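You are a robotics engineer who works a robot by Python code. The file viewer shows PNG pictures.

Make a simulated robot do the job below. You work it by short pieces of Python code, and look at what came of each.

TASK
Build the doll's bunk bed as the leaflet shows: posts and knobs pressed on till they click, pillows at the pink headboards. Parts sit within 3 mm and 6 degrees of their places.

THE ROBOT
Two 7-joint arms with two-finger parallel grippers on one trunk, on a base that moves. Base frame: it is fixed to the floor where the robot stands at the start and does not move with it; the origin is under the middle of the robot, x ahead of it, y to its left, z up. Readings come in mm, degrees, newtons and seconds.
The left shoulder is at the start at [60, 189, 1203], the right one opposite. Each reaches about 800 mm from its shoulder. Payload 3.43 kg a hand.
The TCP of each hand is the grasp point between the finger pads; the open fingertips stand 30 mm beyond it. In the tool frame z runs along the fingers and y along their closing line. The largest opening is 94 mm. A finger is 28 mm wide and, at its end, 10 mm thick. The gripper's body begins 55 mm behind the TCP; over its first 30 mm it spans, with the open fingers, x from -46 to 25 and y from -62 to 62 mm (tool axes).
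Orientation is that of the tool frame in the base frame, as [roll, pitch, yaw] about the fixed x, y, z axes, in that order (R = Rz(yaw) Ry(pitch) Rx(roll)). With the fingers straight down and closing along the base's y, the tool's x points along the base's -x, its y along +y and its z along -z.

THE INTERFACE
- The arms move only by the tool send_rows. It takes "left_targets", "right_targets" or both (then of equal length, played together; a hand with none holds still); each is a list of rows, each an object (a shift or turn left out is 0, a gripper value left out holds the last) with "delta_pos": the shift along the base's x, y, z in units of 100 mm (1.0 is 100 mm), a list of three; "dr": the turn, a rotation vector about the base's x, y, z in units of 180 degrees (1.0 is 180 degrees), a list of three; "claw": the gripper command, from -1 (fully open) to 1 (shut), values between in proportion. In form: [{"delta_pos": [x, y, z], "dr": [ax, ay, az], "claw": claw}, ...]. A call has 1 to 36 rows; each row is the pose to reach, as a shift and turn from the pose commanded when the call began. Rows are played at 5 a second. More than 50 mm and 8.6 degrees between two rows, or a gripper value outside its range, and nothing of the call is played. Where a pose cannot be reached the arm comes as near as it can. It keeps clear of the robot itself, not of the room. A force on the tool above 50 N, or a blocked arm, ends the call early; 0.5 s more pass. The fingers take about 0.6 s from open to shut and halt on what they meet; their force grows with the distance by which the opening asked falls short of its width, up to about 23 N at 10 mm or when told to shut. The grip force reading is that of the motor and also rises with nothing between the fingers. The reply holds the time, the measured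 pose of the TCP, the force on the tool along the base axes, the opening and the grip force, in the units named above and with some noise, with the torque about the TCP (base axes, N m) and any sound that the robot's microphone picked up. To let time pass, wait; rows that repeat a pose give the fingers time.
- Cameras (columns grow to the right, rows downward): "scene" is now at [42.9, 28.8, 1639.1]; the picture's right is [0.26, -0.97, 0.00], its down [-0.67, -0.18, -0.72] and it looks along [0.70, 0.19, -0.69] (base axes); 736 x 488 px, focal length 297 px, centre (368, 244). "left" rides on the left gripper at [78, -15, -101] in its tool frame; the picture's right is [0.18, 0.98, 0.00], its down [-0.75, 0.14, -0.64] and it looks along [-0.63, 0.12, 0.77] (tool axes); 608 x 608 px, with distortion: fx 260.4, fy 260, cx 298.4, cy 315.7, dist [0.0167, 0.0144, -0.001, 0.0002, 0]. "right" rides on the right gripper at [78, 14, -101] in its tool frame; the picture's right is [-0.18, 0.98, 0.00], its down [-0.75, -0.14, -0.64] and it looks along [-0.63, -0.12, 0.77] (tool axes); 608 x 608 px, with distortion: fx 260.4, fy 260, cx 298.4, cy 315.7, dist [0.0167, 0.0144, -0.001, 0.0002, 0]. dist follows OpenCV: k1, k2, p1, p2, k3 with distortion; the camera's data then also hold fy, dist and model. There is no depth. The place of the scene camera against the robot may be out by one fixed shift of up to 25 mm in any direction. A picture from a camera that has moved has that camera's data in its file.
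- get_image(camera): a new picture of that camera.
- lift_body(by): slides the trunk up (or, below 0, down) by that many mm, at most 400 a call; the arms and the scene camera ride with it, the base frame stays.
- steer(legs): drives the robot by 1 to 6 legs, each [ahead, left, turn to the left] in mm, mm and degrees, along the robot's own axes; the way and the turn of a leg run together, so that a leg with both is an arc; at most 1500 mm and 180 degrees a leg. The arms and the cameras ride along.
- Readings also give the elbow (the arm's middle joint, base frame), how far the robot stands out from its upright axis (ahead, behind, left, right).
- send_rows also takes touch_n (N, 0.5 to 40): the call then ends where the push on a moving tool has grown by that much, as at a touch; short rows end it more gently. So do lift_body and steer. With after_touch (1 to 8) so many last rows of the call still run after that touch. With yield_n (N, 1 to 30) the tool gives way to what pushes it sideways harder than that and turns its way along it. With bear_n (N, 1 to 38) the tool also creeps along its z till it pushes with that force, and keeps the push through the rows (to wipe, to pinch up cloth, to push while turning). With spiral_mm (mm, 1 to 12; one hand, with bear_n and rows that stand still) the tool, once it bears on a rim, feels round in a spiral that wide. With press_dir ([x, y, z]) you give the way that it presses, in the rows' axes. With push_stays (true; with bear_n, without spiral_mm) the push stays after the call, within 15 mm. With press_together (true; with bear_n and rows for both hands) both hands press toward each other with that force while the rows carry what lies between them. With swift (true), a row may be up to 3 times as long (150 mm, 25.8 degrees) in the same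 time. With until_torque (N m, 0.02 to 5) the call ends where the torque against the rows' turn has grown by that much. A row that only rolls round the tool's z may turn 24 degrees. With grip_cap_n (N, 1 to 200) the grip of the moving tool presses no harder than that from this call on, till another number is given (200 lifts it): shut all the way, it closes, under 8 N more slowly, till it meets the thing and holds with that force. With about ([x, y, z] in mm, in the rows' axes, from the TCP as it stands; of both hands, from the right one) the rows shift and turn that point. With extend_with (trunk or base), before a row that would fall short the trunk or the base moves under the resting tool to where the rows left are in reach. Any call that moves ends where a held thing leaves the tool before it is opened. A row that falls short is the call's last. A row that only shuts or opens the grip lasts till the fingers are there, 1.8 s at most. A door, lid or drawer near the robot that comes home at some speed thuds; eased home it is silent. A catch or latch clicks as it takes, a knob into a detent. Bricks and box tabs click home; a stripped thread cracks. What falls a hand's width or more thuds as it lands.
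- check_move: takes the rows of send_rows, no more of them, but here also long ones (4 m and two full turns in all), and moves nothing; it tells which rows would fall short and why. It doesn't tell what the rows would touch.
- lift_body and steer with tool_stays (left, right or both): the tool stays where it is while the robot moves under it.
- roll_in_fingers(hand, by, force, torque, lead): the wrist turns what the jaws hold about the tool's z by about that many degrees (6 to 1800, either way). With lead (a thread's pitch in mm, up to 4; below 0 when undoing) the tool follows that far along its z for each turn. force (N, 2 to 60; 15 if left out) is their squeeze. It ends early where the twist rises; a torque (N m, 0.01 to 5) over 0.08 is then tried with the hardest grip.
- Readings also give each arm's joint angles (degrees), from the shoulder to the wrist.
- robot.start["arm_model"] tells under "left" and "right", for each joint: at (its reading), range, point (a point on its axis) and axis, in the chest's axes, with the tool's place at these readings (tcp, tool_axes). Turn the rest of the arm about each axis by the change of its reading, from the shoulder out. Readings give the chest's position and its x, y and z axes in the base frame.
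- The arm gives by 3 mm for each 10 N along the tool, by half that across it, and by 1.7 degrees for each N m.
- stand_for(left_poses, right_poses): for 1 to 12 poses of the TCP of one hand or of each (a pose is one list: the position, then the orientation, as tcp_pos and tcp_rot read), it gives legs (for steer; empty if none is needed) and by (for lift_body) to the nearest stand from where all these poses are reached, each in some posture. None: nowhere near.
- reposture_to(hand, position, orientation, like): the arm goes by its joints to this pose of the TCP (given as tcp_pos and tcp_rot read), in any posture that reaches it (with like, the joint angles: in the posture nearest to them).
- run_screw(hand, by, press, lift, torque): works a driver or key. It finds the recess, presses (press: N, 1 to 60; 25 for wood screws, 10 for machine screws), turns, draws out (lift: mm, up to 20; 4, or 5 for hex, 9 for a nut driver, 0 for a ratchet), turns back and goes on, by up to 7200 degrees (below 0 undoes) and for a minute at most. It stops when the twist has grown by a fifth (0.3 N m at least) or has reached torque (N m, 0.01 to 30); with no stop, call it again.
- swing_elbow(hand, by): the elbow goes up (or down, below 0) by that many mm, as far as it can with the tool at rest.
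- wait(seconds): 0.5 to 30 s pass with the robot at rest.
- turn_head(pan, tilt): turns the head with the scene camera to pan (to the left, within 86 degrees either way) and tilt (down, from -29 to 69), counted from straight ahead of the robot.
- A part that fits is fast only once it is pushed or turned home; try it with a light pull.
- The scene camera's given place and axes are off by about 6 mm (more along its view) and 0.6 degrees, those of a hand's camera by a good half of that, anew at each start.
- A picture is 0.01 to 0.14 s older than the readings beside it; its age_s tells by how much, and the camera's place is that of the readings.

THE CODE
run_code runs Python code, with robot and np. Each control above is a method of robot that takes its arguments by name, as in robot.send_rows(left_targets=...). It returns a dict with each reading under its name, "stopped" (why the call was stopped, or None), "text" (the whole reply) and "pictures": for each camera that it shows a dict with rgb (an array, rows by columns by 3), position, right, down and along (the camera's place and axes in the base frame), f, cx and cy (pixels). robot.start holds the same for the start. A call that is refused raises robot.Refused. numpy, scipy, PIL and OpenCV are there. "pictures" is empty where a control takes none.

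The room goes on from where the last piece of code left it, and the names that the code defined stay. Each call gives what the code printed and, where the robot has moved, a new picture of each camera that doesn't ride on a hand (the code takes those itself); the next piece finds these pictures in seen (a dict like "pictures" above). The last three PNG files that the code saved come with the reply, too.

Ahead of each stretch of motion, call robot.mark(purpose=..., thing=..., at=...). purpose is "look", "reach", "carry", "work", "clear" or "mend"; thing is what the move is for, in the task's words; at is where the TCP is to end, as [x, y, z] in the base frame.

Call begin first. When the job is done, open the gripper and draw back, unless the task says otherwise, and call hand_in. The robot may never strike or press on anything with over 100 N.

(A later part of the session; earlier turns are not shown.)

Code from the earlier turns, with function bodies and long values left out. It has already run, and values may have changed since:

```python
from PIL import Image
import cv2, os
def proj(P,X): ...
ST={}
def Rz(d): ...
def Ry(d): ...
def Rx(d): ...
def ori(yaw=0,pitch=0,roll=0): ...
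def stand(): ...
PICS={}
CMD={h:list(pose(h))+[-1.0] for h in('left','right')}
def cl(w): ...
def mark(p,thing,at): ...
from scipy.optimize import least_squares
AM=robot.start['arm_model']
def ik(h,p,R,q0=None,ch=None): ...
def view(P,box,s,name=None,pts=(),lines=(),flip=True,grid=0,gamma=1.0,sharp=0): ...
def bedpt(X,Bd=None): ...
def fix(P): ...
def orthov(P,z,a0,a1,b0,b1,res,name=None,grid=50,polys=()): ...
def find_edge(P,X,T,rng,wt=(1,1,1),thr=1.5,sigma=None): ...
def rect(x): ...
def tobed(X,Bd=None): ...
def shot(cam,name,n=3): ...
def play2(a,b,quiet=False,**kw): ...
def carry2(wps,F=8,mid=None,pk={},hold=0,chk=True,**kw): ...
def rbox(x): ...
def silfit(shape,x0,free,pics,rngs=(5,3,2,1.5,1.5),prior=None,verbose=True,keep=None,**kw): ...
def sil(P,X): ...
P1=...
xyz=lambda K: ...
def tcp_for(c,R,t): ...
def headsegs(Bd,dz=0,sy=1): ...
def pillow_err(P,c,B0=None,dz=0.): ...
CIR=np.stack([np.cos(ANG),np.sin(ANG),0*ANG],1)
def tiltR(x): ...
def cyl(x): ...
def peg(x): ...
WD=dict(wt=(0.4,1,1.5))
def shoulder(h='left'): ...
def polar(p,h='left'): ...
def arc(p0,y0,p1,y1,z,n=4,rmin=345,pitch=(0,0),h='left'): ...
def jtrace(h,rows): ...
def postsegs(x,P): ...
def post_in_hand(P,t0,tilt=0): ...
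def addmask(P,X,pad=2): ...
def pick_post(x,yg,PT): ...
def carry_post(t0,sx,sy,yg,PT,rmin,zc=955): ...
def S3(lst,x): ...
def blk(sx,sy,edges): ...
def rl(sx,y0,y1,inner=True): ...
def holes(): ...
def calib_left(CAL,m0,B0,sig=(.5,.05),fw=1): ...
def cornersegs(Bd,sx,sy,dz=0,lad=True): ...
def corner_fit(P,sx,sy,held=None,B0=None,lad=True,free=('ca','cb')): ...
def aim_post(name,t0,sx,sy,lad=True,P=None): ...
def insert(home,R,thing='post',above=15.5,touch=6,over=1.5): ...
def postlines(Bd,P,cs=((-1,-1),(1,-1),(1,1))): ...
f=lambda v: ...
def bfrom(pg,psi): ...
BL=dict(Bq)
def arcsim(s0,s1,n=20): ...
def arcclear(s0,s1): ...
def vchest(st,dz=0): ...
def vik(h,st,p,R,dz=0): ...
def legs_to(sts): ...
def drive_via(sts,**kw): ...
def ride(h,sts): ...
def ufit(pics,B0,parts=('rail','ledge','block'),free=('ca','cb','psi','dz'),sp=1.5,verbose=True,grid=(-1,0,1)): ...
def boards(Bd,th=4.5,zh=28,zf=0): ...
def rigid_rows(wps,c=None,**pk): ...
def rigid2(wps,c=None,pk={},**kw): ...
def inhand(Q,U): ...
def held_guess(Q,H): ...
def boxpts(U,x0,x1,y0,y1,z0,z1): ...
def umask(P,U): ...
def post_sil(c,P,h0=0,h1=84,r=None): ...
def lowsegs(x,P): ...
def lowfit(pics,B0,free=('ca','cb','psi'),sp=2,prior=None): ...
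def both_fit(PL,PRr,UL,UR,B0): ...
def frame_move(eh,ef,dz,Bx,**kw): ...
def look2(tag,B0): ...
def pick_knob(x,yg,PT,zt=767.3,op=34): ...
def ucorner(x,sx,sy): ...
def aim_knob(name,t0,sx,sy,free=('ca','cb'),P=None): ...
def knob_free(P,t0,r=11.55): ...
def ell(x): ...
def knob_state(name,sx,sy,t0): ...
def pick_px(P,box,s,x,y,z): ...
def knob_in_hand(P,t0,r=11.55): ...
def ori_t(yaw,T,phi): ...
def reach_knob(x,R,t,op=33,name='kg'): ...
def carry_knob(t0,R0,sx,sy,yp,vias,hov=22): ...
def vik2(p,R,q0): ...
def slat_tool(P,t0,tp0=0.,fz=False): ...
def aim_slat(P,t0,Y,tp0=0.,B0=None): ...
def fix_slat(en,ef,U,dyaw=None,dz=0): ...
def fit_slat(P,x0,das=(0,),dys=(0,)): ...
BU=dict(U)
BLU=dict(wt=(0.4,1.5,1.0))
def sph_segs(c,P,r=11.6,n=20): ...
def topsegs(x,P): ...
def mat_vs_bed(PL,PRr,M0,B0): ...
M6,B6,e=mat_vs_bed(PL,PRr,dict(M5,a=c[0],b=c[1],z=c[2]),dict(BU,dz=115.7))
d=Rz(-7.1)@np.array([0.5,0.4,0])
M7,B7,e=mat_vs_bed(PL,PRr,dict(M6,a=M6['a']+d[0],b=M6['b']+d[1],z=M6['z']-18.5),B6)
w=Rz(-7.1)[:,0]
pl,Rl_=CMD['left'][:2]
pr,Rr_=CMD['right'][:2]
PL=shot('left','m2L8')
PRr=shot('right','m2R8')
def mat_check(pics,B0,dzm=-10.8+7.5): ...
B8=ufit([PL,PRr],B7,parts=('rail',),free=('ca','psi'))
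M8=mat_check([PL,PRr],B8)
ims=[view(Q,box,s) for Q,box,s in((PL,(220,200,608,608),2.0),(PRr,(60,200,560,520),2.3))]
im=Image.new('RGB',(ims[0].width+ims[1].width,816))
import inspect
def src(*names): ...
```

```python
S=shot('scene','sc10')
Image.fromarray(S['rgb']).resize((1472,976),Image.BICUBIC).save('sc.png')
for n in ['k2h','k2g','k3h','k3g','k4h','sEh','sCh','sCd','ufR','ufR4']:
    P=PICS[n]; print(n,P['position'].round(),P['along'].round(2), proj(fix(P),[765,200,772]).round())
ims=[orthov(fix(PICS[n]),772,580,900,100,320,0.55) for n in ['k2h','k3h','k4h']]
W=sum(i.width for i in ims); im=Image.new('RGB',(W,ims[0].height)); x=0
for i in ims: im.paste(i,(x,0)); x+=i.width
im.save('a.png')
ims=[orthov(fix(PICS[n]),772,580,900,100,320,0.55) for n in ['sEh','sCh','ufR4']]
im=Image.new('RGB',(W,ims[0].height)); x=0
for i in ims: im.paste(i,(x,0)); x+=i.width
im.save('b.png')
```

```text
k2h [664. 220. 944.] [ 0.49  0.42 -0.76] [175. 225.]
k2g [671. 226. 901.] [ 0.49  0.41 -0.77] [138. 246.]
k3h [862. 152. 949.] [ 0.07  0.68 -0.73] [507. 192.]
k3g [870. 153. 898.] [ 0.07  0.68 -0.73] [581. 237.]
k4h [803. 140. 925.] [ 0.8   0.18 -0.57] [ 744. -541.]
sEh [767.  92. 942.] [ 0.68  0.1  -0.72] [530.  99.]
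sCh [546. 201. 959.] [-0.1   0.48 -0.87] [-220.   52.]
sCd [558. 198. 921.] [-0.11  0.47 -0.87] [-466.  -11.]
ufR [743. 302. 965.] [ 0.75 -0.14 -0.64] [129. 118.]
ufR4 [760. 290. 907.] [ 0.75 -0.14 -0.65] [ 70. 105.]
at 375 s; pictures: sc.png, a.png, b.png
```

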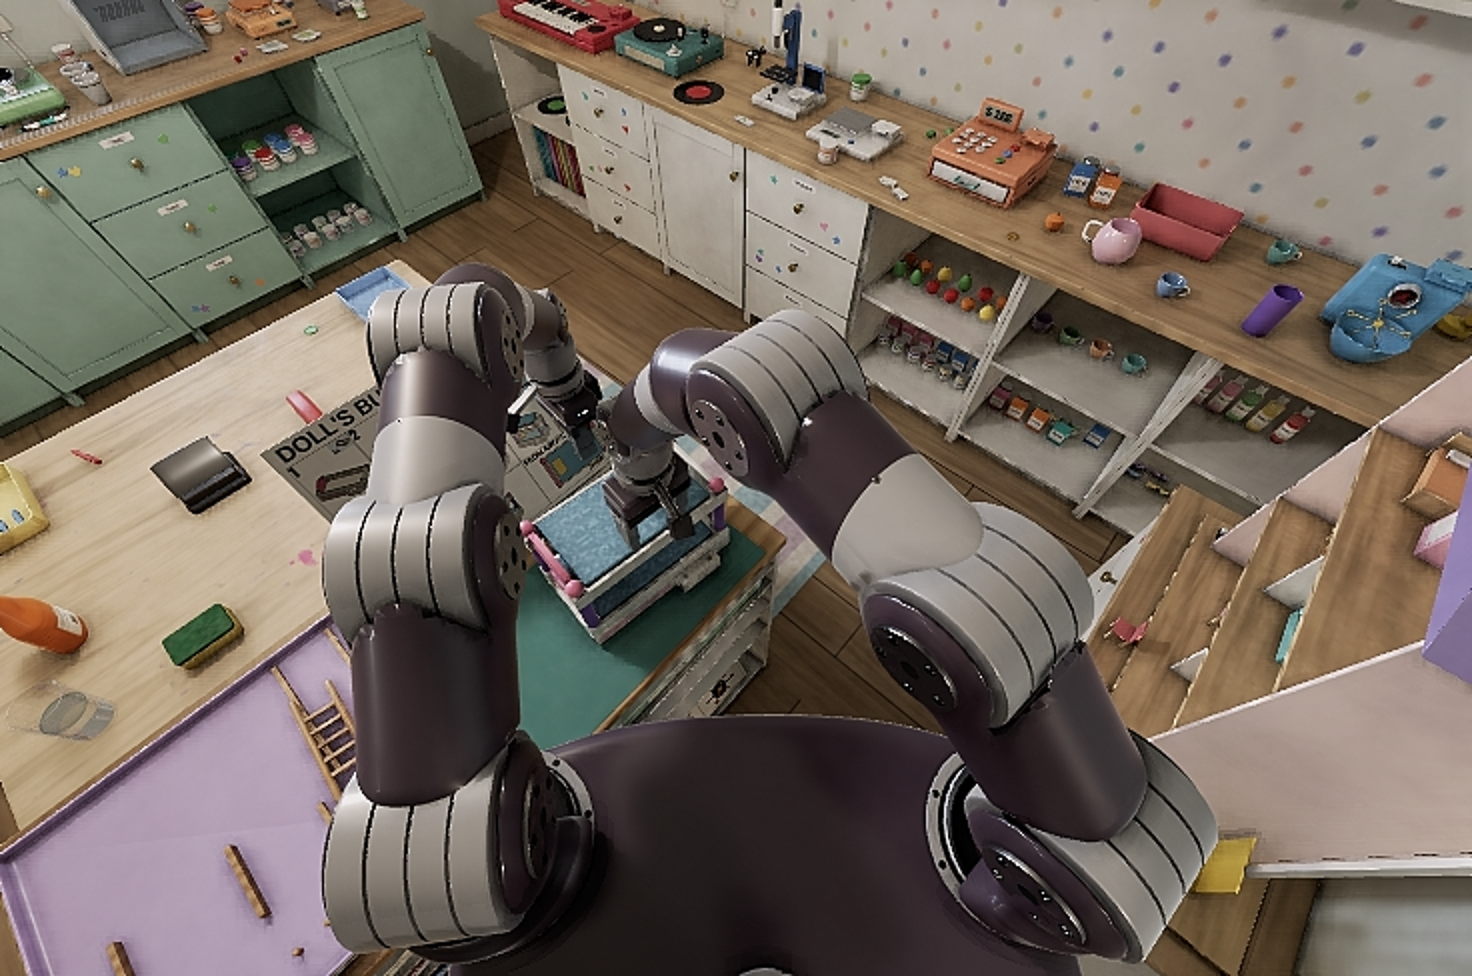

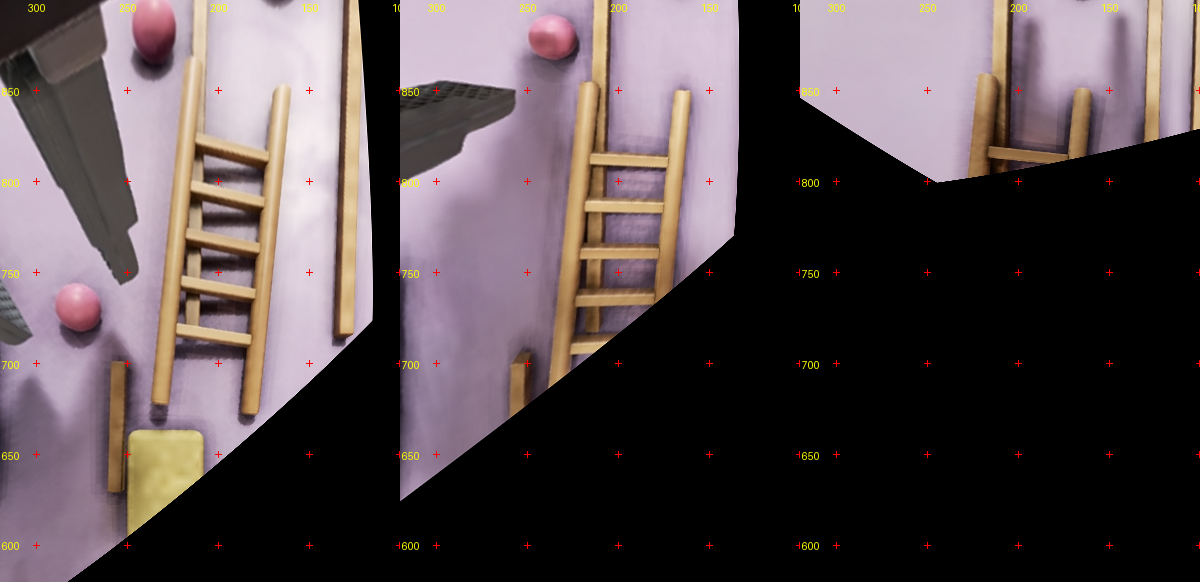

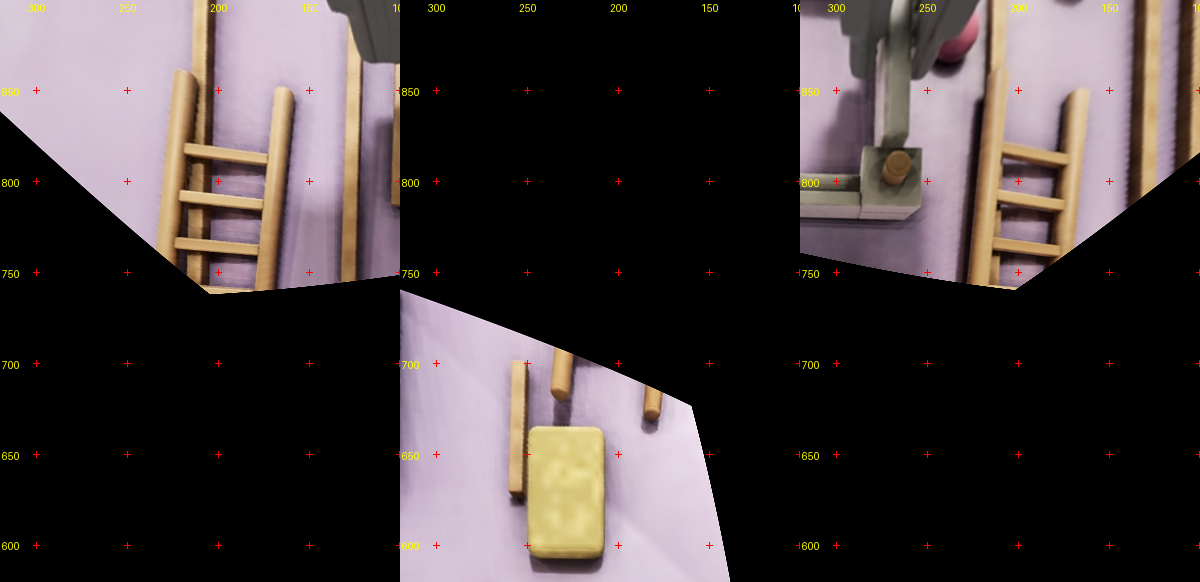

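```python
def ladR(x): return Rz(x['yaw'])@Ry(x['tp'])@Rx(x['tr'])
def ladpt(x,p): return xyz(x)+ladR(x)@np.array(p,float)
def cylsegs(A,B,r,P,n=6):
    u=(B-A)/np.linalg.norm(B-A); d=A-P['position']; d=d-(d@u)*u; L=np.linalg.norm(d); d/=L; e=np.cross(u,d)
    out=[]
    for s in(1,-1):
        o=-d*r*r/L+s*e*r*np.sqrt(1-(r/L)**2)
        out+=[(A+(B-A)*k/n+o,A+(B-A)*(k+1)/n+o) for k in range(n)]
    return out
def ladsegs(x,P,rungs=False):
    S=[]
    for s in(1,-1):
        S+=cylsegs(ladpt(x,[-x['L']/2+4,s*x['S']/2,0]),ladpt(x,[x['L']/2-4,s*x['S']/2,0]),x['r'],P)
    return S
LD=dict(a=764.,b=200.,z=775.,yaw=-6.,tp=0.,tr=10.,L=180.,S=50.,r=5.)
names=['k2h','k2g','k3h','k3g','k4h','sEh','sCh','ufR','ufR4']
LP=[fix(PICS[n]) for n in names]
for P,n in zip(LP,names): print(n,'mask' in P, P['cam'])
def crop3(P,X,pad=15,size=520,lines=(),pts=(),**kw):
    uv=607-np.atleast_2d(proj(P,X)); lo=np.clip(uv.min(0)-pad,0,607).astype(int); hi=np.clip(uv.max(0)+pad,1,608).astype(int)
    s=size/max(hi-lo); return view(P,(*lo,*hi),s,lines=lines,pts=pts,**kw)
def sheet(ims,name,cols=3):
    w=max(i.width for i in ims); h=max(i.height for i in ims); rows=(len(ims)+cols-1)//cols
    im=Image.new('RGB',(w*min(cols,len(ims)),h*rows))
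    for k,i in enumerate(ims): im.paste(i,((k%cols)*w,(k//cols)*h))
    im.save(name)
cor=lambda x:[ladpt(x,[sx*x['L']/2,sy*x['S']/2,0]) for sx in(1,-1) for sy in(1,-1)]
sheet([crop3(P,cor(LD),size=700,pad=25) for P in [LP[0],LP[2]]],'a.png',2)
sheet([crop3(LP[4],cor(LD)[:2],size=700,pad=40),crop3(LP[6],cor(LD)[2:]+[xyz(P1)],size=700,pad=40)],'b.png',2)
```

```text
k2h False left
k2g False left
k3h False left
k3g False left
k4h False left
sEh False left
sCh False left
ufR False right
ufR4 False right
at 375 s; pictures: a.png, b.png
```

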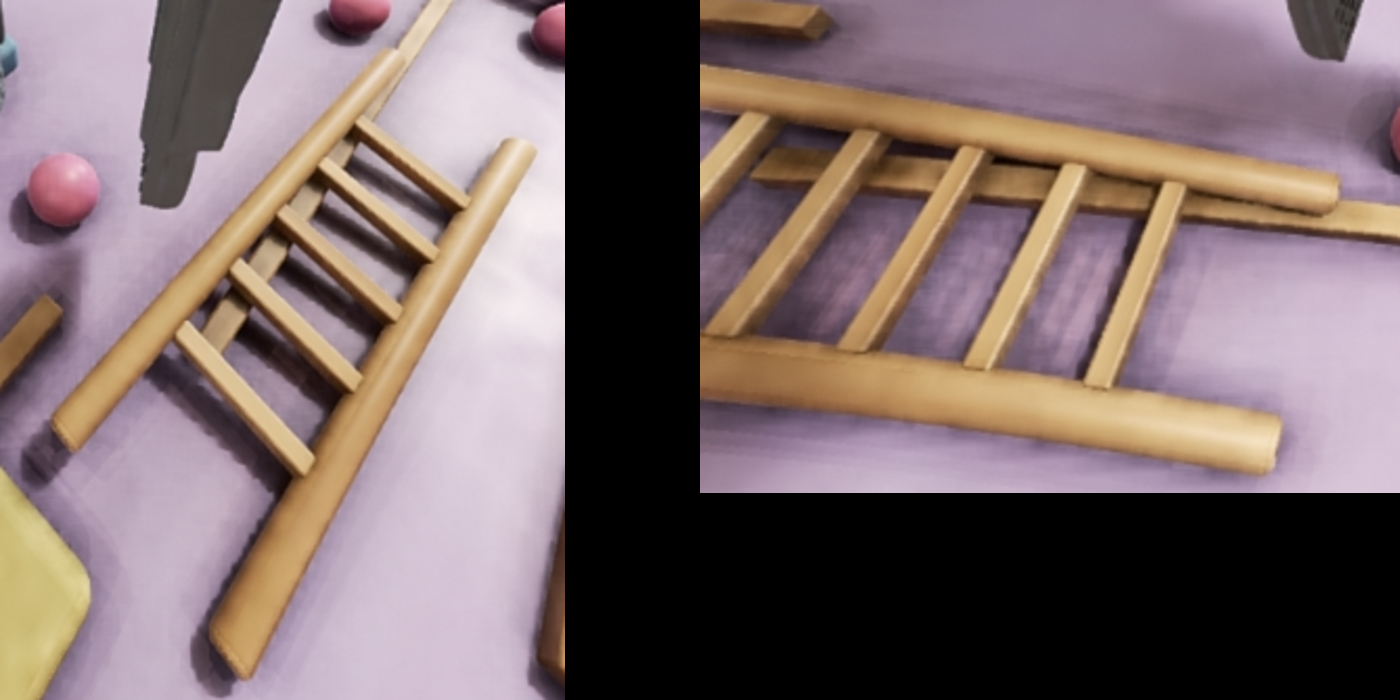

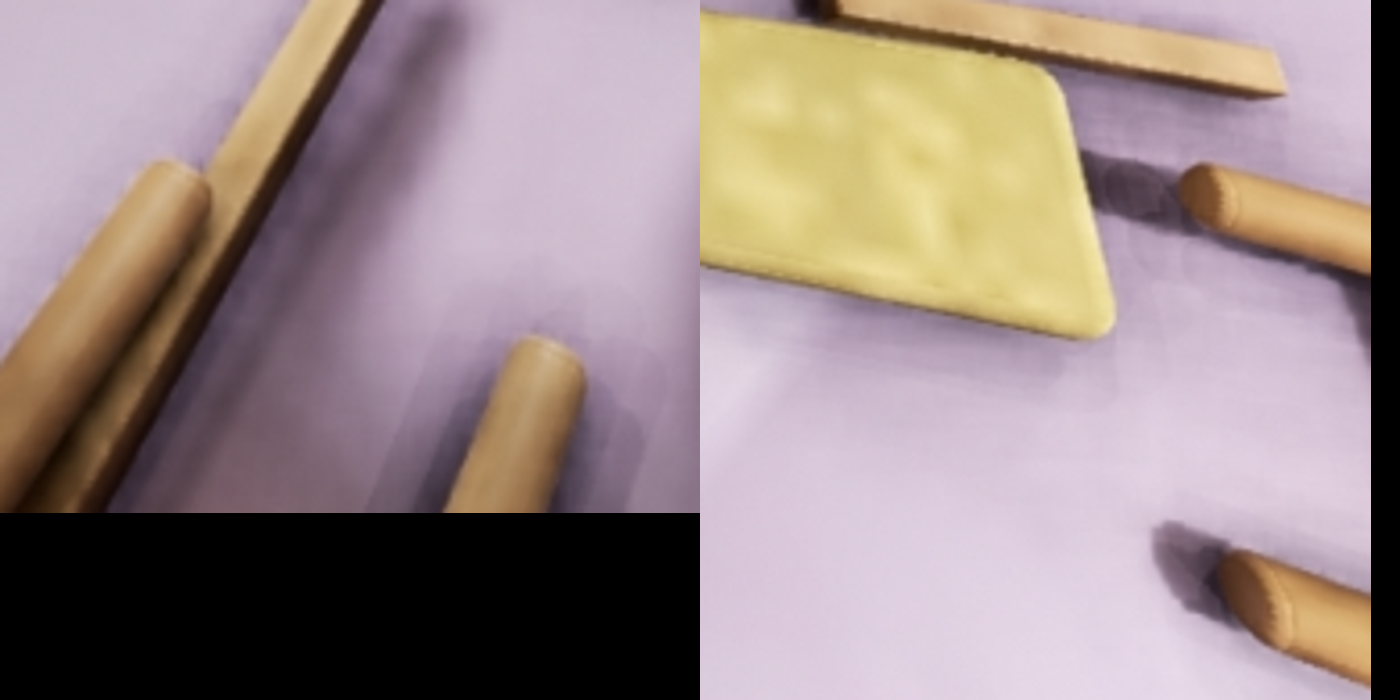

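```python
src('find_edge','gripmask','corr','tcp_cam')
def railpts(x,s):
    c=0.8; r=x['r']; h=x['L']/2
    ring=lambda xx,rr:np.c_[np.full(len(CIR),xx),CIR[:,0]*rr+s*x['S']/2,CIR[:,1]*rr]
    X=np.vstack([ring(-h,r-c),ring(-h+c,r),ring(h-c,r),ring(h,r-c)])
    R=x['R'] if 'R' in x else ladR(x)
    return X@R.T+xyz(x)
def msilfit(shapes,x0,free,pics,rngs=(5,3,2,1.5,1.5),prior=None,verbose=True,keep=None,**kw):
    x=dict(x0)
    for rng in rngs:
        ob=[]
        for js,shape in enumerate(shapes):
            X=shape(x)
            for ip,P in enumerate(pics):
                cz=(X-P['position'])@P['along']
                if cz.min()<15: continue
                Xc=np.stack([(X-P['position'])@P['right']/cz,(X-P['position'])@P['down']/cz],1)
                h=cv2.convexHull((Xc*1000).astype(np.float32),returnPoints=False).ravel(); h2=np.roll(h,-1)
                ln=np.linalg.norm(Xc[h2]-Xc[h],axis=1)*P['f']; cs=np.concatenate([[0],np.cumsum(ln)]); s=np.arange(0.5,cs[-1],max(1.5,cs[-1]/400))
                k=np.searchsorted(cs,s)-1; t=((s-cs[k])/np.maximum(ln[k],1e-6))[:,None]; i,j=h[k],h2[k]
                Xs=X[i]*(1-t)+X[j]*t; T=X[j]-X[i]; T/=np.linalg.norm(T,axis=1,keepdims=True)
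                uv=np.atleast_2d(proj(P,Xs)); Hh,Ww=P['rgb'].shape[:2]
                cz2=(Xs-P['position'])@P['along']; rad=np.linalg.norm(Xs-P['position'],axis=1)/cz2
                ins=(uv[:,0]>6)&(uv[:,0]<Ww-7)&(uv[:,1]>6)&(uv[:,1]<Hh-7)&(rad<1.9)
                if ins.sum()<3: continue
                i,j,t,Xs,T=i[ins],j[ins],t[ins],Xs[ins],T[ins]
                q,n,ok=find_edge(P,Xs,T,rng,**kw)
                if keep: ok&=keep(ip,js,Xs,x)
                ob.append((js,ip,i[ok],j[ok],t[ok],q[ok],n[ok]))
        def f(v,parts=False):
            xx=dict(x); xx.update(zip(free,v)); XX=[sh(xx) for sh in shapes]; r=[]
            for js,ip,i,j,t,q,n in ob:
                X=XX[js]
                if len(i): r.append(((np.atleast_2d(proj(pics[ip],X[i]*(1-t)+X[j]*t))-q)*n).sum(1))
            if parts: return r
            if prior: r.append([(xx[k]-x0[k])/sg*.4 for k,sg in prior.items()])
            return np.concatenate(r)
        s=least_squares(f,[x[k] for k in free],loss='cauchy',f_scale=0.5); x.update(zip(free,map(float,s.x)))
    if verbose: print({k:round(x[k],2) for k in free},'n',len(s.fun),'med',round(float(np.median(np.abs(s.fun))),2),[round(float(np.median(np.abs(r))),1) for r in f(s.x,True)])
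    return x
RAILS=[lambda x:railpts(x,1),lambda x:railpts(x,-1)]
LD1=msilfit(RAILS,LD,['a','b','z','yaw','tp','tr','L','S','r'],LP,rngs=(7,5,4,3,2,1.5,1.5),**WD)
def ladlines(x,P): return [sil(P,railpts(x,s)) for s in(1,-1)]
sheet([crop3(P,cor(LD1),size=600,pad=25,lines=ladlines(LD1,P)) for P in [LP[0],LP[2],LP[5],LP[8]]],'a.png',2)
```

```text
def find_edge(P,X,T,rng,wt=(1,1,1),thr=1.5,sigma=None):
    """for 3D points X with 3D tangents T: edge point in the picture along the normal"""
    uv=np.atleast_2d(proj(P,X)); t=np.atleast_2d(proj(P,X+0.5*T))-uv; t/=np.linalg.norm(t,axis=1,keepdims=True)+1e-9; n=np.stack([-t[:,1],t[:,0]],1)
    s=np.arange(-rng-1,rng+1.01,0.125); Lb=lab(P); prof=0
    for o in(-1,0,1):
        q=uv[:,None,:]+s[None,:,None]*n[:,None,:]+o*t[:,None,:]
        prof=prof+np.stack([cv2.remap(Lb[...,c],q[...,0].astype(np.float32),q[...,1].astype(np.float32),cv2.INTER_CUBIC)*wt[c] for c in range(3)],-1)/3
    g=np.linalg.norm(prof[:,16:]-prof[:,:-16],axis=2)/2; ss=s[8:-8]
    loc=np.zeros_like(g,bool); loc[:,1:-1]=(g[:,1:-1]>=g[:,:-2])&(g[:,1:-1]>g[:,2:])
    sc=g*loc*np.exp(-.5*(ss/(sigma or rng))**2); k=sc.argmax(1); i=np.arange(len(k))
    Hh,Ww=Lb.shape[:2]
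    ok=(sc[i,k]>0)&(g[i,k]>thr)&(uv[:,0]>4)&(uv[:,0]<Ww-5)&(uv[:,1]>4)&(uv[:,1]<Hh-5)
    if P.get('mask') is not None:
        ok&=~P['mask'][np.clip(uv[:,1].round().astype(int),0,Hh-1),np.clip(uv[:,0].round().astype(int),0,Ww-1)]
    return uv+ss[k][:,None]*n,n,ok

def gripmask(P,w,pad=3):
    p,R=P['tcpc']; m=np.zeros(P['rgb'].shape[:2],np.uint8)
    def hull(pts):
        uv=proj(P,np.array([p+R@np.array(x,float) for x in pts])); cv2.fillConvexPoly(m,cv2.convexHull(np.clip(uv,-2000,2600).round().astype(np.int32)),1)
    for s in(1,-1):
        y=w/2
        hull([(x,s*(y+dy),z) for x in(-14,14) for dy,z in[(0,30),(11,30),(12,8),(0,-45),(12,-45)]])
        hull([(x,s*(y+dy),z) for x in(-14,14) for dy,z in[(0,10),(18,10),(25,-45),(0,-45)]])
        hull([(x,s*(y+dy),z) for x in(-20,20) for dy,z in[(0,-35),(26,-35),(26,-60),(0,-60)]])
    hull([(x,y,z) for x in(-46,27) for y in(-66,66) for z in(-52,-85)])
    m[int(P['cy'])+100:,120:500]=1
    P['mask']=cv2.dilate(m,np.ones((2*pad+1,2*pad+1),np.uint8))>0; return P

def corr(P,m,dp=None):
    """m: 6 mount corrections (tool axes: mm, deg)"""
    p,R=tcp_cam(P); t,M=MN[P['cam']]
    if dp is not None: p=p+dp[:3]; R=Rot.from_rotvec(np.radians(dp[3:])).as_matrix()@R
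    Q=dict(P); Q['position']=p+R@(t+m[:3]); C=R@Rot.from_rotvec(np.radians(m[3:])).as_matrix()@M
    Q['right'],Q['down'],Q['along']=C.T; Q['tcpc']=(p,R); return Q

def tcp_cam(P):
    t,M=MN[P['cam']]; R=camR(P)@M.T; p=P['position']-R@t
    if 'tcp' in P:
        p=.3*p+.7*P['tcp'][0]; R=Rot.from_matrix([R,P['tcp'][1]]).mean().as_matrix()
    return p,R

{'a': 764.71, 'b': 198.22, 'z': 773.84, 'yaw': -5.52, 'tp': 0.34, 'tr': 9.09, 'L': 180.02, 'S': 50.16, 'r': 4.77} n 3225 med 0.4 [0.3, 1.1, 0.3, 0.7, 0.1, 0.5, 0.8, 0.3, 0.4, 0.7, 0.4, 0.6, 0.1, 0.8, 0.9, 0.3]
at 375 s; pictures: a.png
```

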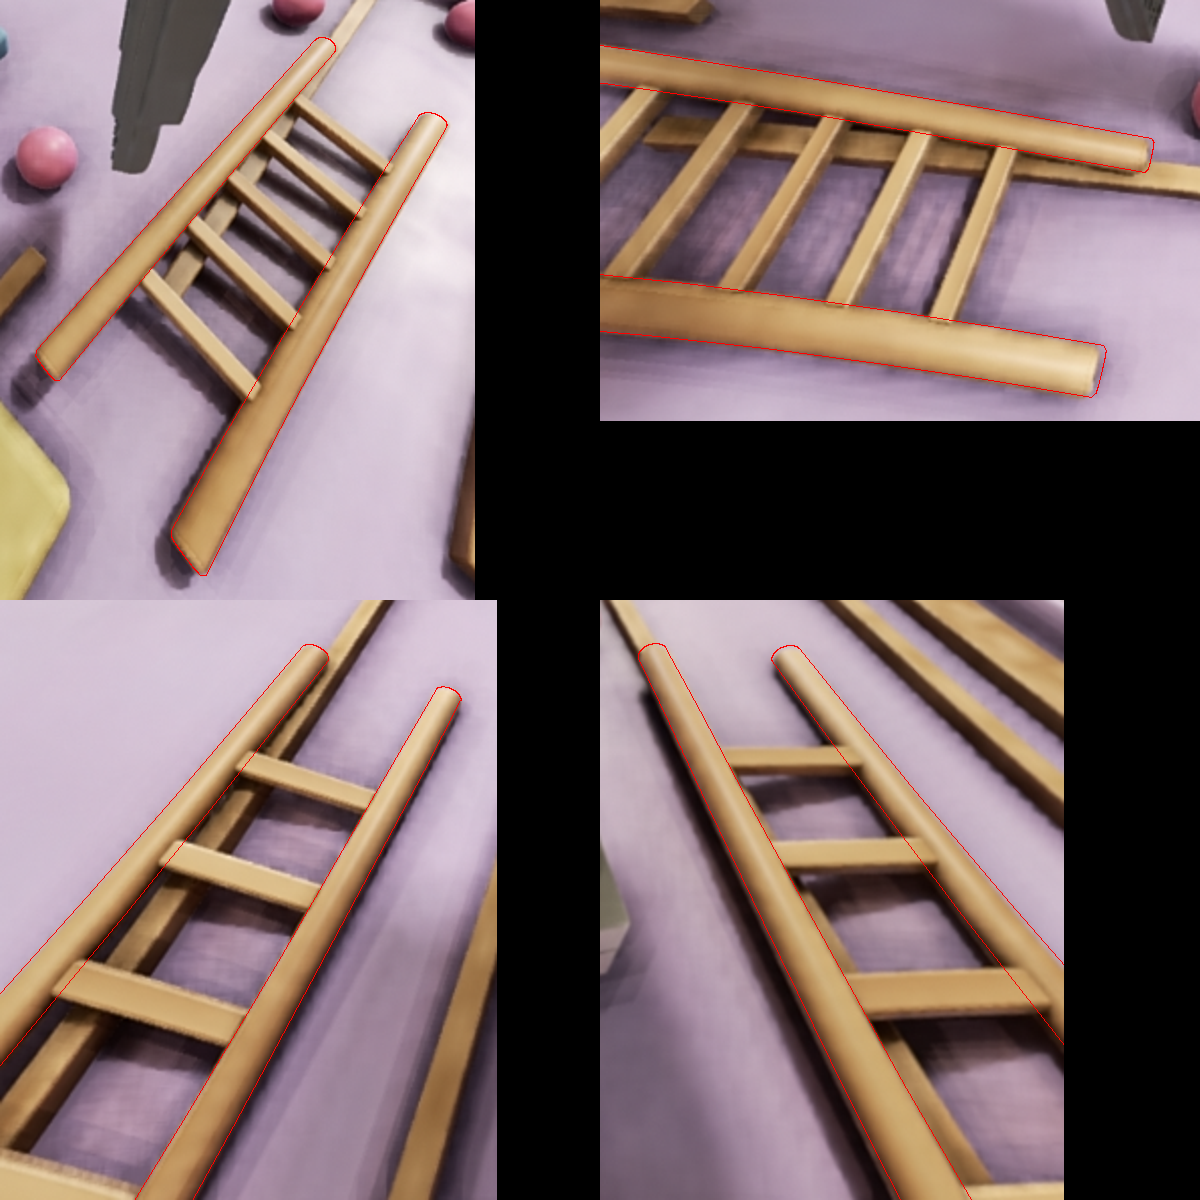

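```python
print(AM['left']); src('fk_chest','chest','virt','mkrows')
print({k:v for k,v in ST.items() if k not in('text',)})
print(shoulder('left'),shoulder('right'))
print([ladpt(LD1,[sx*90,sy*25,0]).round(1) for sx in(-1,1) for sy in(1,-1)])
```

```text
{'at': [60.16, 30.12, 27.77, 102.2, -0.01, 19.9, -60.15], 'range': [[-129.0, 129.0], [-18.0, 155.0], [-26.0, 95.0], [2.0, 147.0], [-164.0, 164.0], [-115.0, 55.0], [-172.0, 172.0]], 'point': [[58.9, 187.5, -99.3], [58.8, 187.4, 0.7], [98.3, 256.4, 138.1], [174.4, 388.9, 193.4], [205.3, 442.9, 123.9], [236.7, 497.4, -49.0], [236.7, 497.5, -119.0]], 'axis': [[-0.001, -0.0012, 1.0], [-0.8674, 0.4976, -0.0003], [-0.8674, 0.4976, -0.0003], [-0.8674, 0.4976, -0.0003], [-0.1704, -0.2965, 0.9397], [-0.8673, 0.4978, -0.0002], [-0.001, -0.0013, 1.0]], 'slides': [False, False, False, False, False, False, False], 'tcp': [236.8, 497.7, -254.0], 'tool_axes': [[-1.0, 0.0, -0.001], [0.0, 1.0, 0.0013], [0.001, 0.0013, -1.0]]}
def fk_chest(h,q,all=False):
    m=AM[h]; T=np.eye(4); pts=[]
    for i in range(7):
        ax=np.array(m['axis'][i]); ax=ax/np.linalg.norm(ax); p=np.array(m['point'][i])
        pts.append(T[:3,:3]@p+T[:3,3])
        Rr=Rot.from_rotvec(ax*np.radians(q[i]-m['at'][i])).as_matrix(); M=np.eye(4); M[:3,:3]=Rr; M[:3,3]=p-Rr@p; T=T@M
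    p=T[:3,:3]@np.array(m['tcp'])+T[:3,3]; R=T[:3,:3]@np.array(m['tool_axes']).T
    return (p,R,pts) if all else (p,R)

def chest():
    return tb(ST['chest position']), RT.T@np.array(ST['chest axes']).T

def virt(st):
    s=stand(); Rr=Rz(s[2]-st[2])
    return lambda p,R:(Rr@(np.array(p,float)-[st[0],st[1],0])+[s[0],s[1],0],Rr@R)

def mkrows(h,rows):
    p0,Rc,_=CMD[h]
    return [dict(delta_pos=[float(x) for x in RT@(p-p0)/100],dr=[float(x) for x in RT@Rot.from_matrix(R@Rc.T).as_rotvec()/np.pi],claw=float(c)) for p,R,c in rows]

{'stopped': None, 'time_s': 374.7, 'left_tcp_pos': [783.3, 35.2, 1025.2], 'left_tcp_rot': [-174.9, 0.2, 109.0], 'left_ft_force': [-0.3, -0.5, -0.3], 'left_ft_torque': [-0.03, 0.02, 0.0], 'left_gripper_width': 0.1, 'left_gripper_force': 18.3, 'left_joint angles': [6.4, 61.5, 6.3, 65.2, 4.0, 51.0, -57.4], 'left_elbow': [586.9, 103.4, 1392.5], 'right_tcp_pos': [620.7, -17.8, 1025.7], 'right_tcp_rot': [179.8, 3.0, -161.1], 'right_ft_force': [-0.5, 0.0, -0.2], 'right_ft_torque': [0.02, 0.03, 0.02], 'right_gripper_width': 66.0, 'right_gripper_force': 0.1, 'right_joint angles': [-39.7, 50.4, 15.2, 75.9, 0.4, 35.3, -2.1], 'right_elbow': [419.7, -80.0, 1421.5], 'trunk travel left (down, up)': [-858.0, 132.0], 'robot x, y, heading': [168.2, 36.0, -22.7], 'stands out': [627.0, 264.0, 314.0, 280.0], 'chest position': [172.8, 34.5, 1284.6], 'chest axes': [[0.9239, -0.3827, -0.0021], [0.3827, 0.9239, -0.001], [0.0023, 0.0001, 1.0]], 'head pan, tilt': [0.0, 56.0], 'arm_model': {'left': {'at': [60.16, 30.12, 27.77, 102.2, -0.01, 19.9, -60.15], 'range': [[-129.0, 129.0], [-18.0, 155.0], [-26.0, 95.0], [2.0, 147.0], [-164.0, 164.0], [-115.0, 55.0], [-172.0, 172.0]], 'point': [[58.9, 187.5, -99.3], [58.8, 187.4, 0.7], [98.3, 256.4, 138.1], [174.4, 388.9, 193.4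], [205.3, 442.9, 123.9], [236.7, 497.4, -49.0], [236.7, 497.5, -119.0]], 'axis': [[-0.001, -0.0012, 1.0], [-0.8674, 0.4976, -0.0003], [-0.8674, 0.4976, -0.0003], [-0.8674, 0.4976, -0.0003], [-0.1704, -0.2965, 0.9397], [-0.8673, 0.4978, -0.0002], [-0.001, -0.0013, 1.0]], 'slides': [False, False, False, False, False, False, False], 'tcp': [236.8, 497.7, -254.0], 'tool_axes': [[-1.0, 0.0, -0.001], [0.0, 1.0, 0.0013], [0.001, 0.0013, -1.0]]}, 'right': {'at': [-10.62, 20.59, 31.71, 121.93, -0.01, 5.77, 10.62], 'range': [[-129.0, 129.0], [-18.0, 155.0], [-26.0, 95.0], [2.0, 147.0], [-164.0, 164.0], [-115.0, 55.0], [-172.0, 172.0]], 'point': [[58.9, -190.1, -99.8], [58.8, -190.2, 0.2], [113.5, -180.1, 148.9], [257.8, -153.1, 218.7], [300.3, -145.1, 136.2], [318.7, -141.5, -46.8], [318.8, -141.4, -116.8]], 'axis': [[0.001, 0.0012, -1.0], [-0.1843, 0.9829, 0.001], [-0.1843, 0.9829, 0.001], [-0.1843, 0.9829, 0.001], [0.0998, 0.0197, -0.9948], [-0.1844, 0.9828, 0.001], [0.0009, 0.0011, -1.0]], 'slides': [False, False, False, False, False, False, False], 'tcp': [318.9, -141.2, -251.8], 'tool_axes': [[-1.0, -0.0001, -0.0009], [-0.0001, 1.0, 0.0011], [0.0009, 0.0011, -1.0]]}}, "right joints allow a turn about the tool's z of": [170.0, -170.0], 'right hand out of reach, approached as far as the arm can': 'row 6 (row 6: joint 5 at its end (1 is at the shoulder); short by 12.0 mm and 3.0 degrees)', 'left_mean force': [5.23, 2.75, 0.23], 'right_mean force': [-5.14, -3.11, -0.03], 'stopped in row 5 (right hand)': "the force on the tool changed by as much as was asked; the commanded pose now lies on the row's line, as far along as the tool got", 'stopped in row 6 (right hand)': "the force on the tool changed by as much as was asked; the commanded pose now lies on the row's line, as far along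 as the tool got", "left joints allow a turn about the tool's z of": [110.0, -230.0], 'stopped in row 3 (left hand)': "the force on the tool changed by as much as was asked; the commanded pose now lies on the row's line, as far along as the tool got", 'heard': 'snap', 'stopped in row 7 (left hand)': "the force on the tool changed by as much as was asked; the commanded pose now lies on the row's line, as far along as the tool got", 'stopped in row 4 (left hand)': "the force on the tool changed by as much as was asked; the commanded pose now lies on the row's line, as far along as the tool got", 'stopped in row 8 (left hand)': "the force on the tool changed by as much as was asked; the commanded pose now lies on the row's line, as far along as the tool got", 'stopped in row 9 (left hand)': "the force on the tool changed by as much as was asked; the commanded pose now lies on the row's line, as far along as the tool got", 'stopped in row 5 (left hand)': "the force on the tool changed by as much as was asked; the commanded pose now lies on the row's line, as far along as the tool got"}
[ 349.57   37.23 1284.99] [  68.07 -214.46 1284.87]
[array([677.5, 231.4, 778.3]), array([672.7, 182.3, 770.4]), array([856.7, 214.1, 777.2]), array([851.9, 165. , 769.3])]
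at 375 s; pictures: none, as the robot has not moved
```

```python
np.set_printoptions(suppress=True,precision=1,linewidth=160)
st=stand(); print(st)
def lad_home(zb=768.):  # ladder centre at home
    return bedpt([-86.04,-60.68,zb+90],BL)
psi=BL['psi']
def place_pose(phi,top,g=0,zb=768.,past=4):
    R=ori(psi,phi)@(Rz(180) if top else np.eye(3)); c=lad_home(zb)+[0,0,g]
    return c-R[:,2]*(30-past),R
for dz in(0,-90,-190):
    ch=vchest(st,dz); print('dz',dz)
    print(' pillow',vik('left',st,[628.7,230.4,800],ori(-90.5),dz), 'place',vik('left',st,bedpt([0,85,972],BU),ori(-97),dz))
    print(' pick near',vik('left',st,[764.7,198.2,796],ori(-5.5),dz))
    for phi in(90,75,60):
        for top in(0,1):
            p,R=place_pose(phi,top)
            out=[]
            for j7 in((0,) if not top else (150,-150)):
                best=None
                for j5 in(80,-80):
                    q,e=ik('left',p,R,[-45,45,28,90,j5,-70,j7],ch)
                    if best is None or e<best[1]: best=(q,e)
                out.append((best[0].round(),round(best[1],1)))
            print('  ',phi,top,out)
```

```text
[167.2 -40.5 -48.4]
dz 0
 pillow (array([ 83.,  73.,  24.,  83., -63.,  -0., -62.]), np.float64(0.0), 339) place (array([  8.,  39.,  35.,  85.,   0.,  20., -57.]), np.float64(0.0), 390)
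 pick near (array([ 69.,  82.,  22.,  51.,   0.,  24., -27.]), np.float64(0.0), 445)
   90 0 [(array([-47., 111.,  12.,  45.,  88., -90., -13.]), np.float64(0.0))]
   90 1 [(array([-47., 110.,  14.,  43.,  88., -90., 167.]), np.float64(0.0)), (array([ -47.,  115.,  -12.,   78.,   83.,  -87., -172.]), np.float64(37.3))]
   75 0 [(array([-46.,  93.,  21.,  59.,  89., -75.,  -7.]), np.float64(0.0))]
   75 1 [(array([-46.,  91.,  25.,  56.,  89., -75., 172.]), np.float64(0.0)), (array([ -45.,  106.,  -12.,   89.,   81.,  -74., -172.]), np.float64(23.9))]
   60 0 [(array([-42.,  79.,  26.,  70.,  86., -60.,  -6.]), np.float64(0.0))]
   60 1 [(array([-42.,  76.,  34.,  63.,  87., -59., 172.]), np.float64(0.0)), (array([ -42.,   97.,  -12.,   99.,   77.,  -60., -172.]), np.float64(16.8))]
dz -90
 pillow (array([ 83.,  64.,  10., 106., -63.,  -0., -62.]), np.float64(0.0), 339) place (array([  8.,  27.,  31.,  93.,   0.,  30., -57.]), np.float64(0.0), 390)
 pick near (array([ 69.,  63.,  28.,  64.,   0.,  25., -27.]), np.float64(0.0), 445)
   90 0 [(array([-47.,  85.,  24.,  65.,  88., -90.,  -5.]), np.float64(0.0))]
   90 1 [(array([-47.,  80.,  35.,  56.,  88., -90., 172.]), np.float64(0.0)), (array([ -47.,  101.,  -12.,   95.,   85.,  -90., -172.]), np.float64(22.7))]
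   75 0 [(array([-46.,  71.,  28.,  76.,  88., -75.,  -5.]), np.float64(0.0))]
   75 1 [(array([-46.,  65.,  41.,  65.,  89., -75., 172.]), np.float64(0.0)), (array([ -46.,   91.,  -12.,  105.,   83.,  -75., -172.]), np.float64(17.7))]
   60 0 [(array([-42.,  60.,  29.,  85.,  87., -60.,  -7.]), np.float64(0.0))]
   60 1 [(array([-42.,  58.,  34.,  81.,  87., -59., 172.]), np.float64(0.0)), (array([ -42.,   81.,  -12.,  114.,   77.,  -61., -172.]), np.float64(17.5))]
dz -190
 pillow (array([  83.,   29.,   39.,   97.,    0.,   14., -125.]), np.float64(0.0), 339) place (array([  8.,  17.,  24.,  95.,   0.,  45., -57.]), np.float64(0.0), 390)
 pick near (array([ 69.,  46.,  28.,  75.,   0.,  31., -27.]), np.float64(0.0), 445)
   90 0 [(array([-47.,  63.,  30.,  82.,  88., -90.,  -5.]), np.float64(0.0))]
   90 1 [(array([-47.,  57.,  42.,  73.,  88., -90., 172.]), np.float64(0.0)), (array([ -47.,   84.,  -12.,  112.,   85.,  -91., -172.]), np.float64(20.6))]
   75 0 [(array([-46.,  52.,  30.,  91.,  89., -75.,  -8.]), np.float64(0.0))]
   75 1 [(array([-46.,  50.,  34.,  88.,  89., -75., 171.]), np.float64(0.0)), (array([ -46.,   74.,  -12.,  121.,   82.,  -76., -172.]), np.float64(23.9))]
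   60 0 [(array([-42.,  43.,  28.,  98.,  90., -59., -14.]), np.float64(0.0))]
   60 1 [(array([-42.,  41.,  32.,  95.,  91., -59., 165.]), np.float64(0.0)), (array([ -42.,   64.,  -12.,  128.,   76.,  -62., -172.]), np.float64(30.5))]
at 375 s; pictures: none, as the robot has not moved
```

```python
sc=[k for k in PICS if PICS[k].get('cam','scene')=='scene']
for k in sc: print(k,PICS[k]['position'].round(),PICS[k]['along'].round(2))
S=fix(PICS['sc10'])
pts=[np.array([a,b,z]) for a in(300,400,500) for b in(-500,-600,-700) for z in(900,)]
view(S,(300,100,736,488),3,'a.png',pts=pts,flip=False)
ims=[Image.fromarray(PICS[k]['rgb']) for k in sc[:6]]
sheet(ims,'b.png',2)
```

```text
S0 [  51.    7. 1639.] [ 0.7 -0.1 -0.7]
S1 [ 266.   70. 1639.] [ 0.7  0.2 -0.7]
S2 [ 265.   68. 1639.] [ 0.7  0.2 -0.7]
S3 [ 265.   70. 1637.] [ 0.7  0.2 -0.7]
S4 [ 265.   68. 1640.] [ 0.7  0.2 -0.7]
S5 [ 170.  120. 1610.] [ 0.   0.5 -0.9]
sc_post3 [ 203.  -46. 1616.] [ 0.5 -0.2 -0.8]
sc_uf [ 260.  412. 1619.] [ 0.6  0.  -0.8]
sc10 [ 189.  -65. 1701.] [ 0.4 -0.4 -0.8]
at 375 s; pictures: a.png, b.png
```

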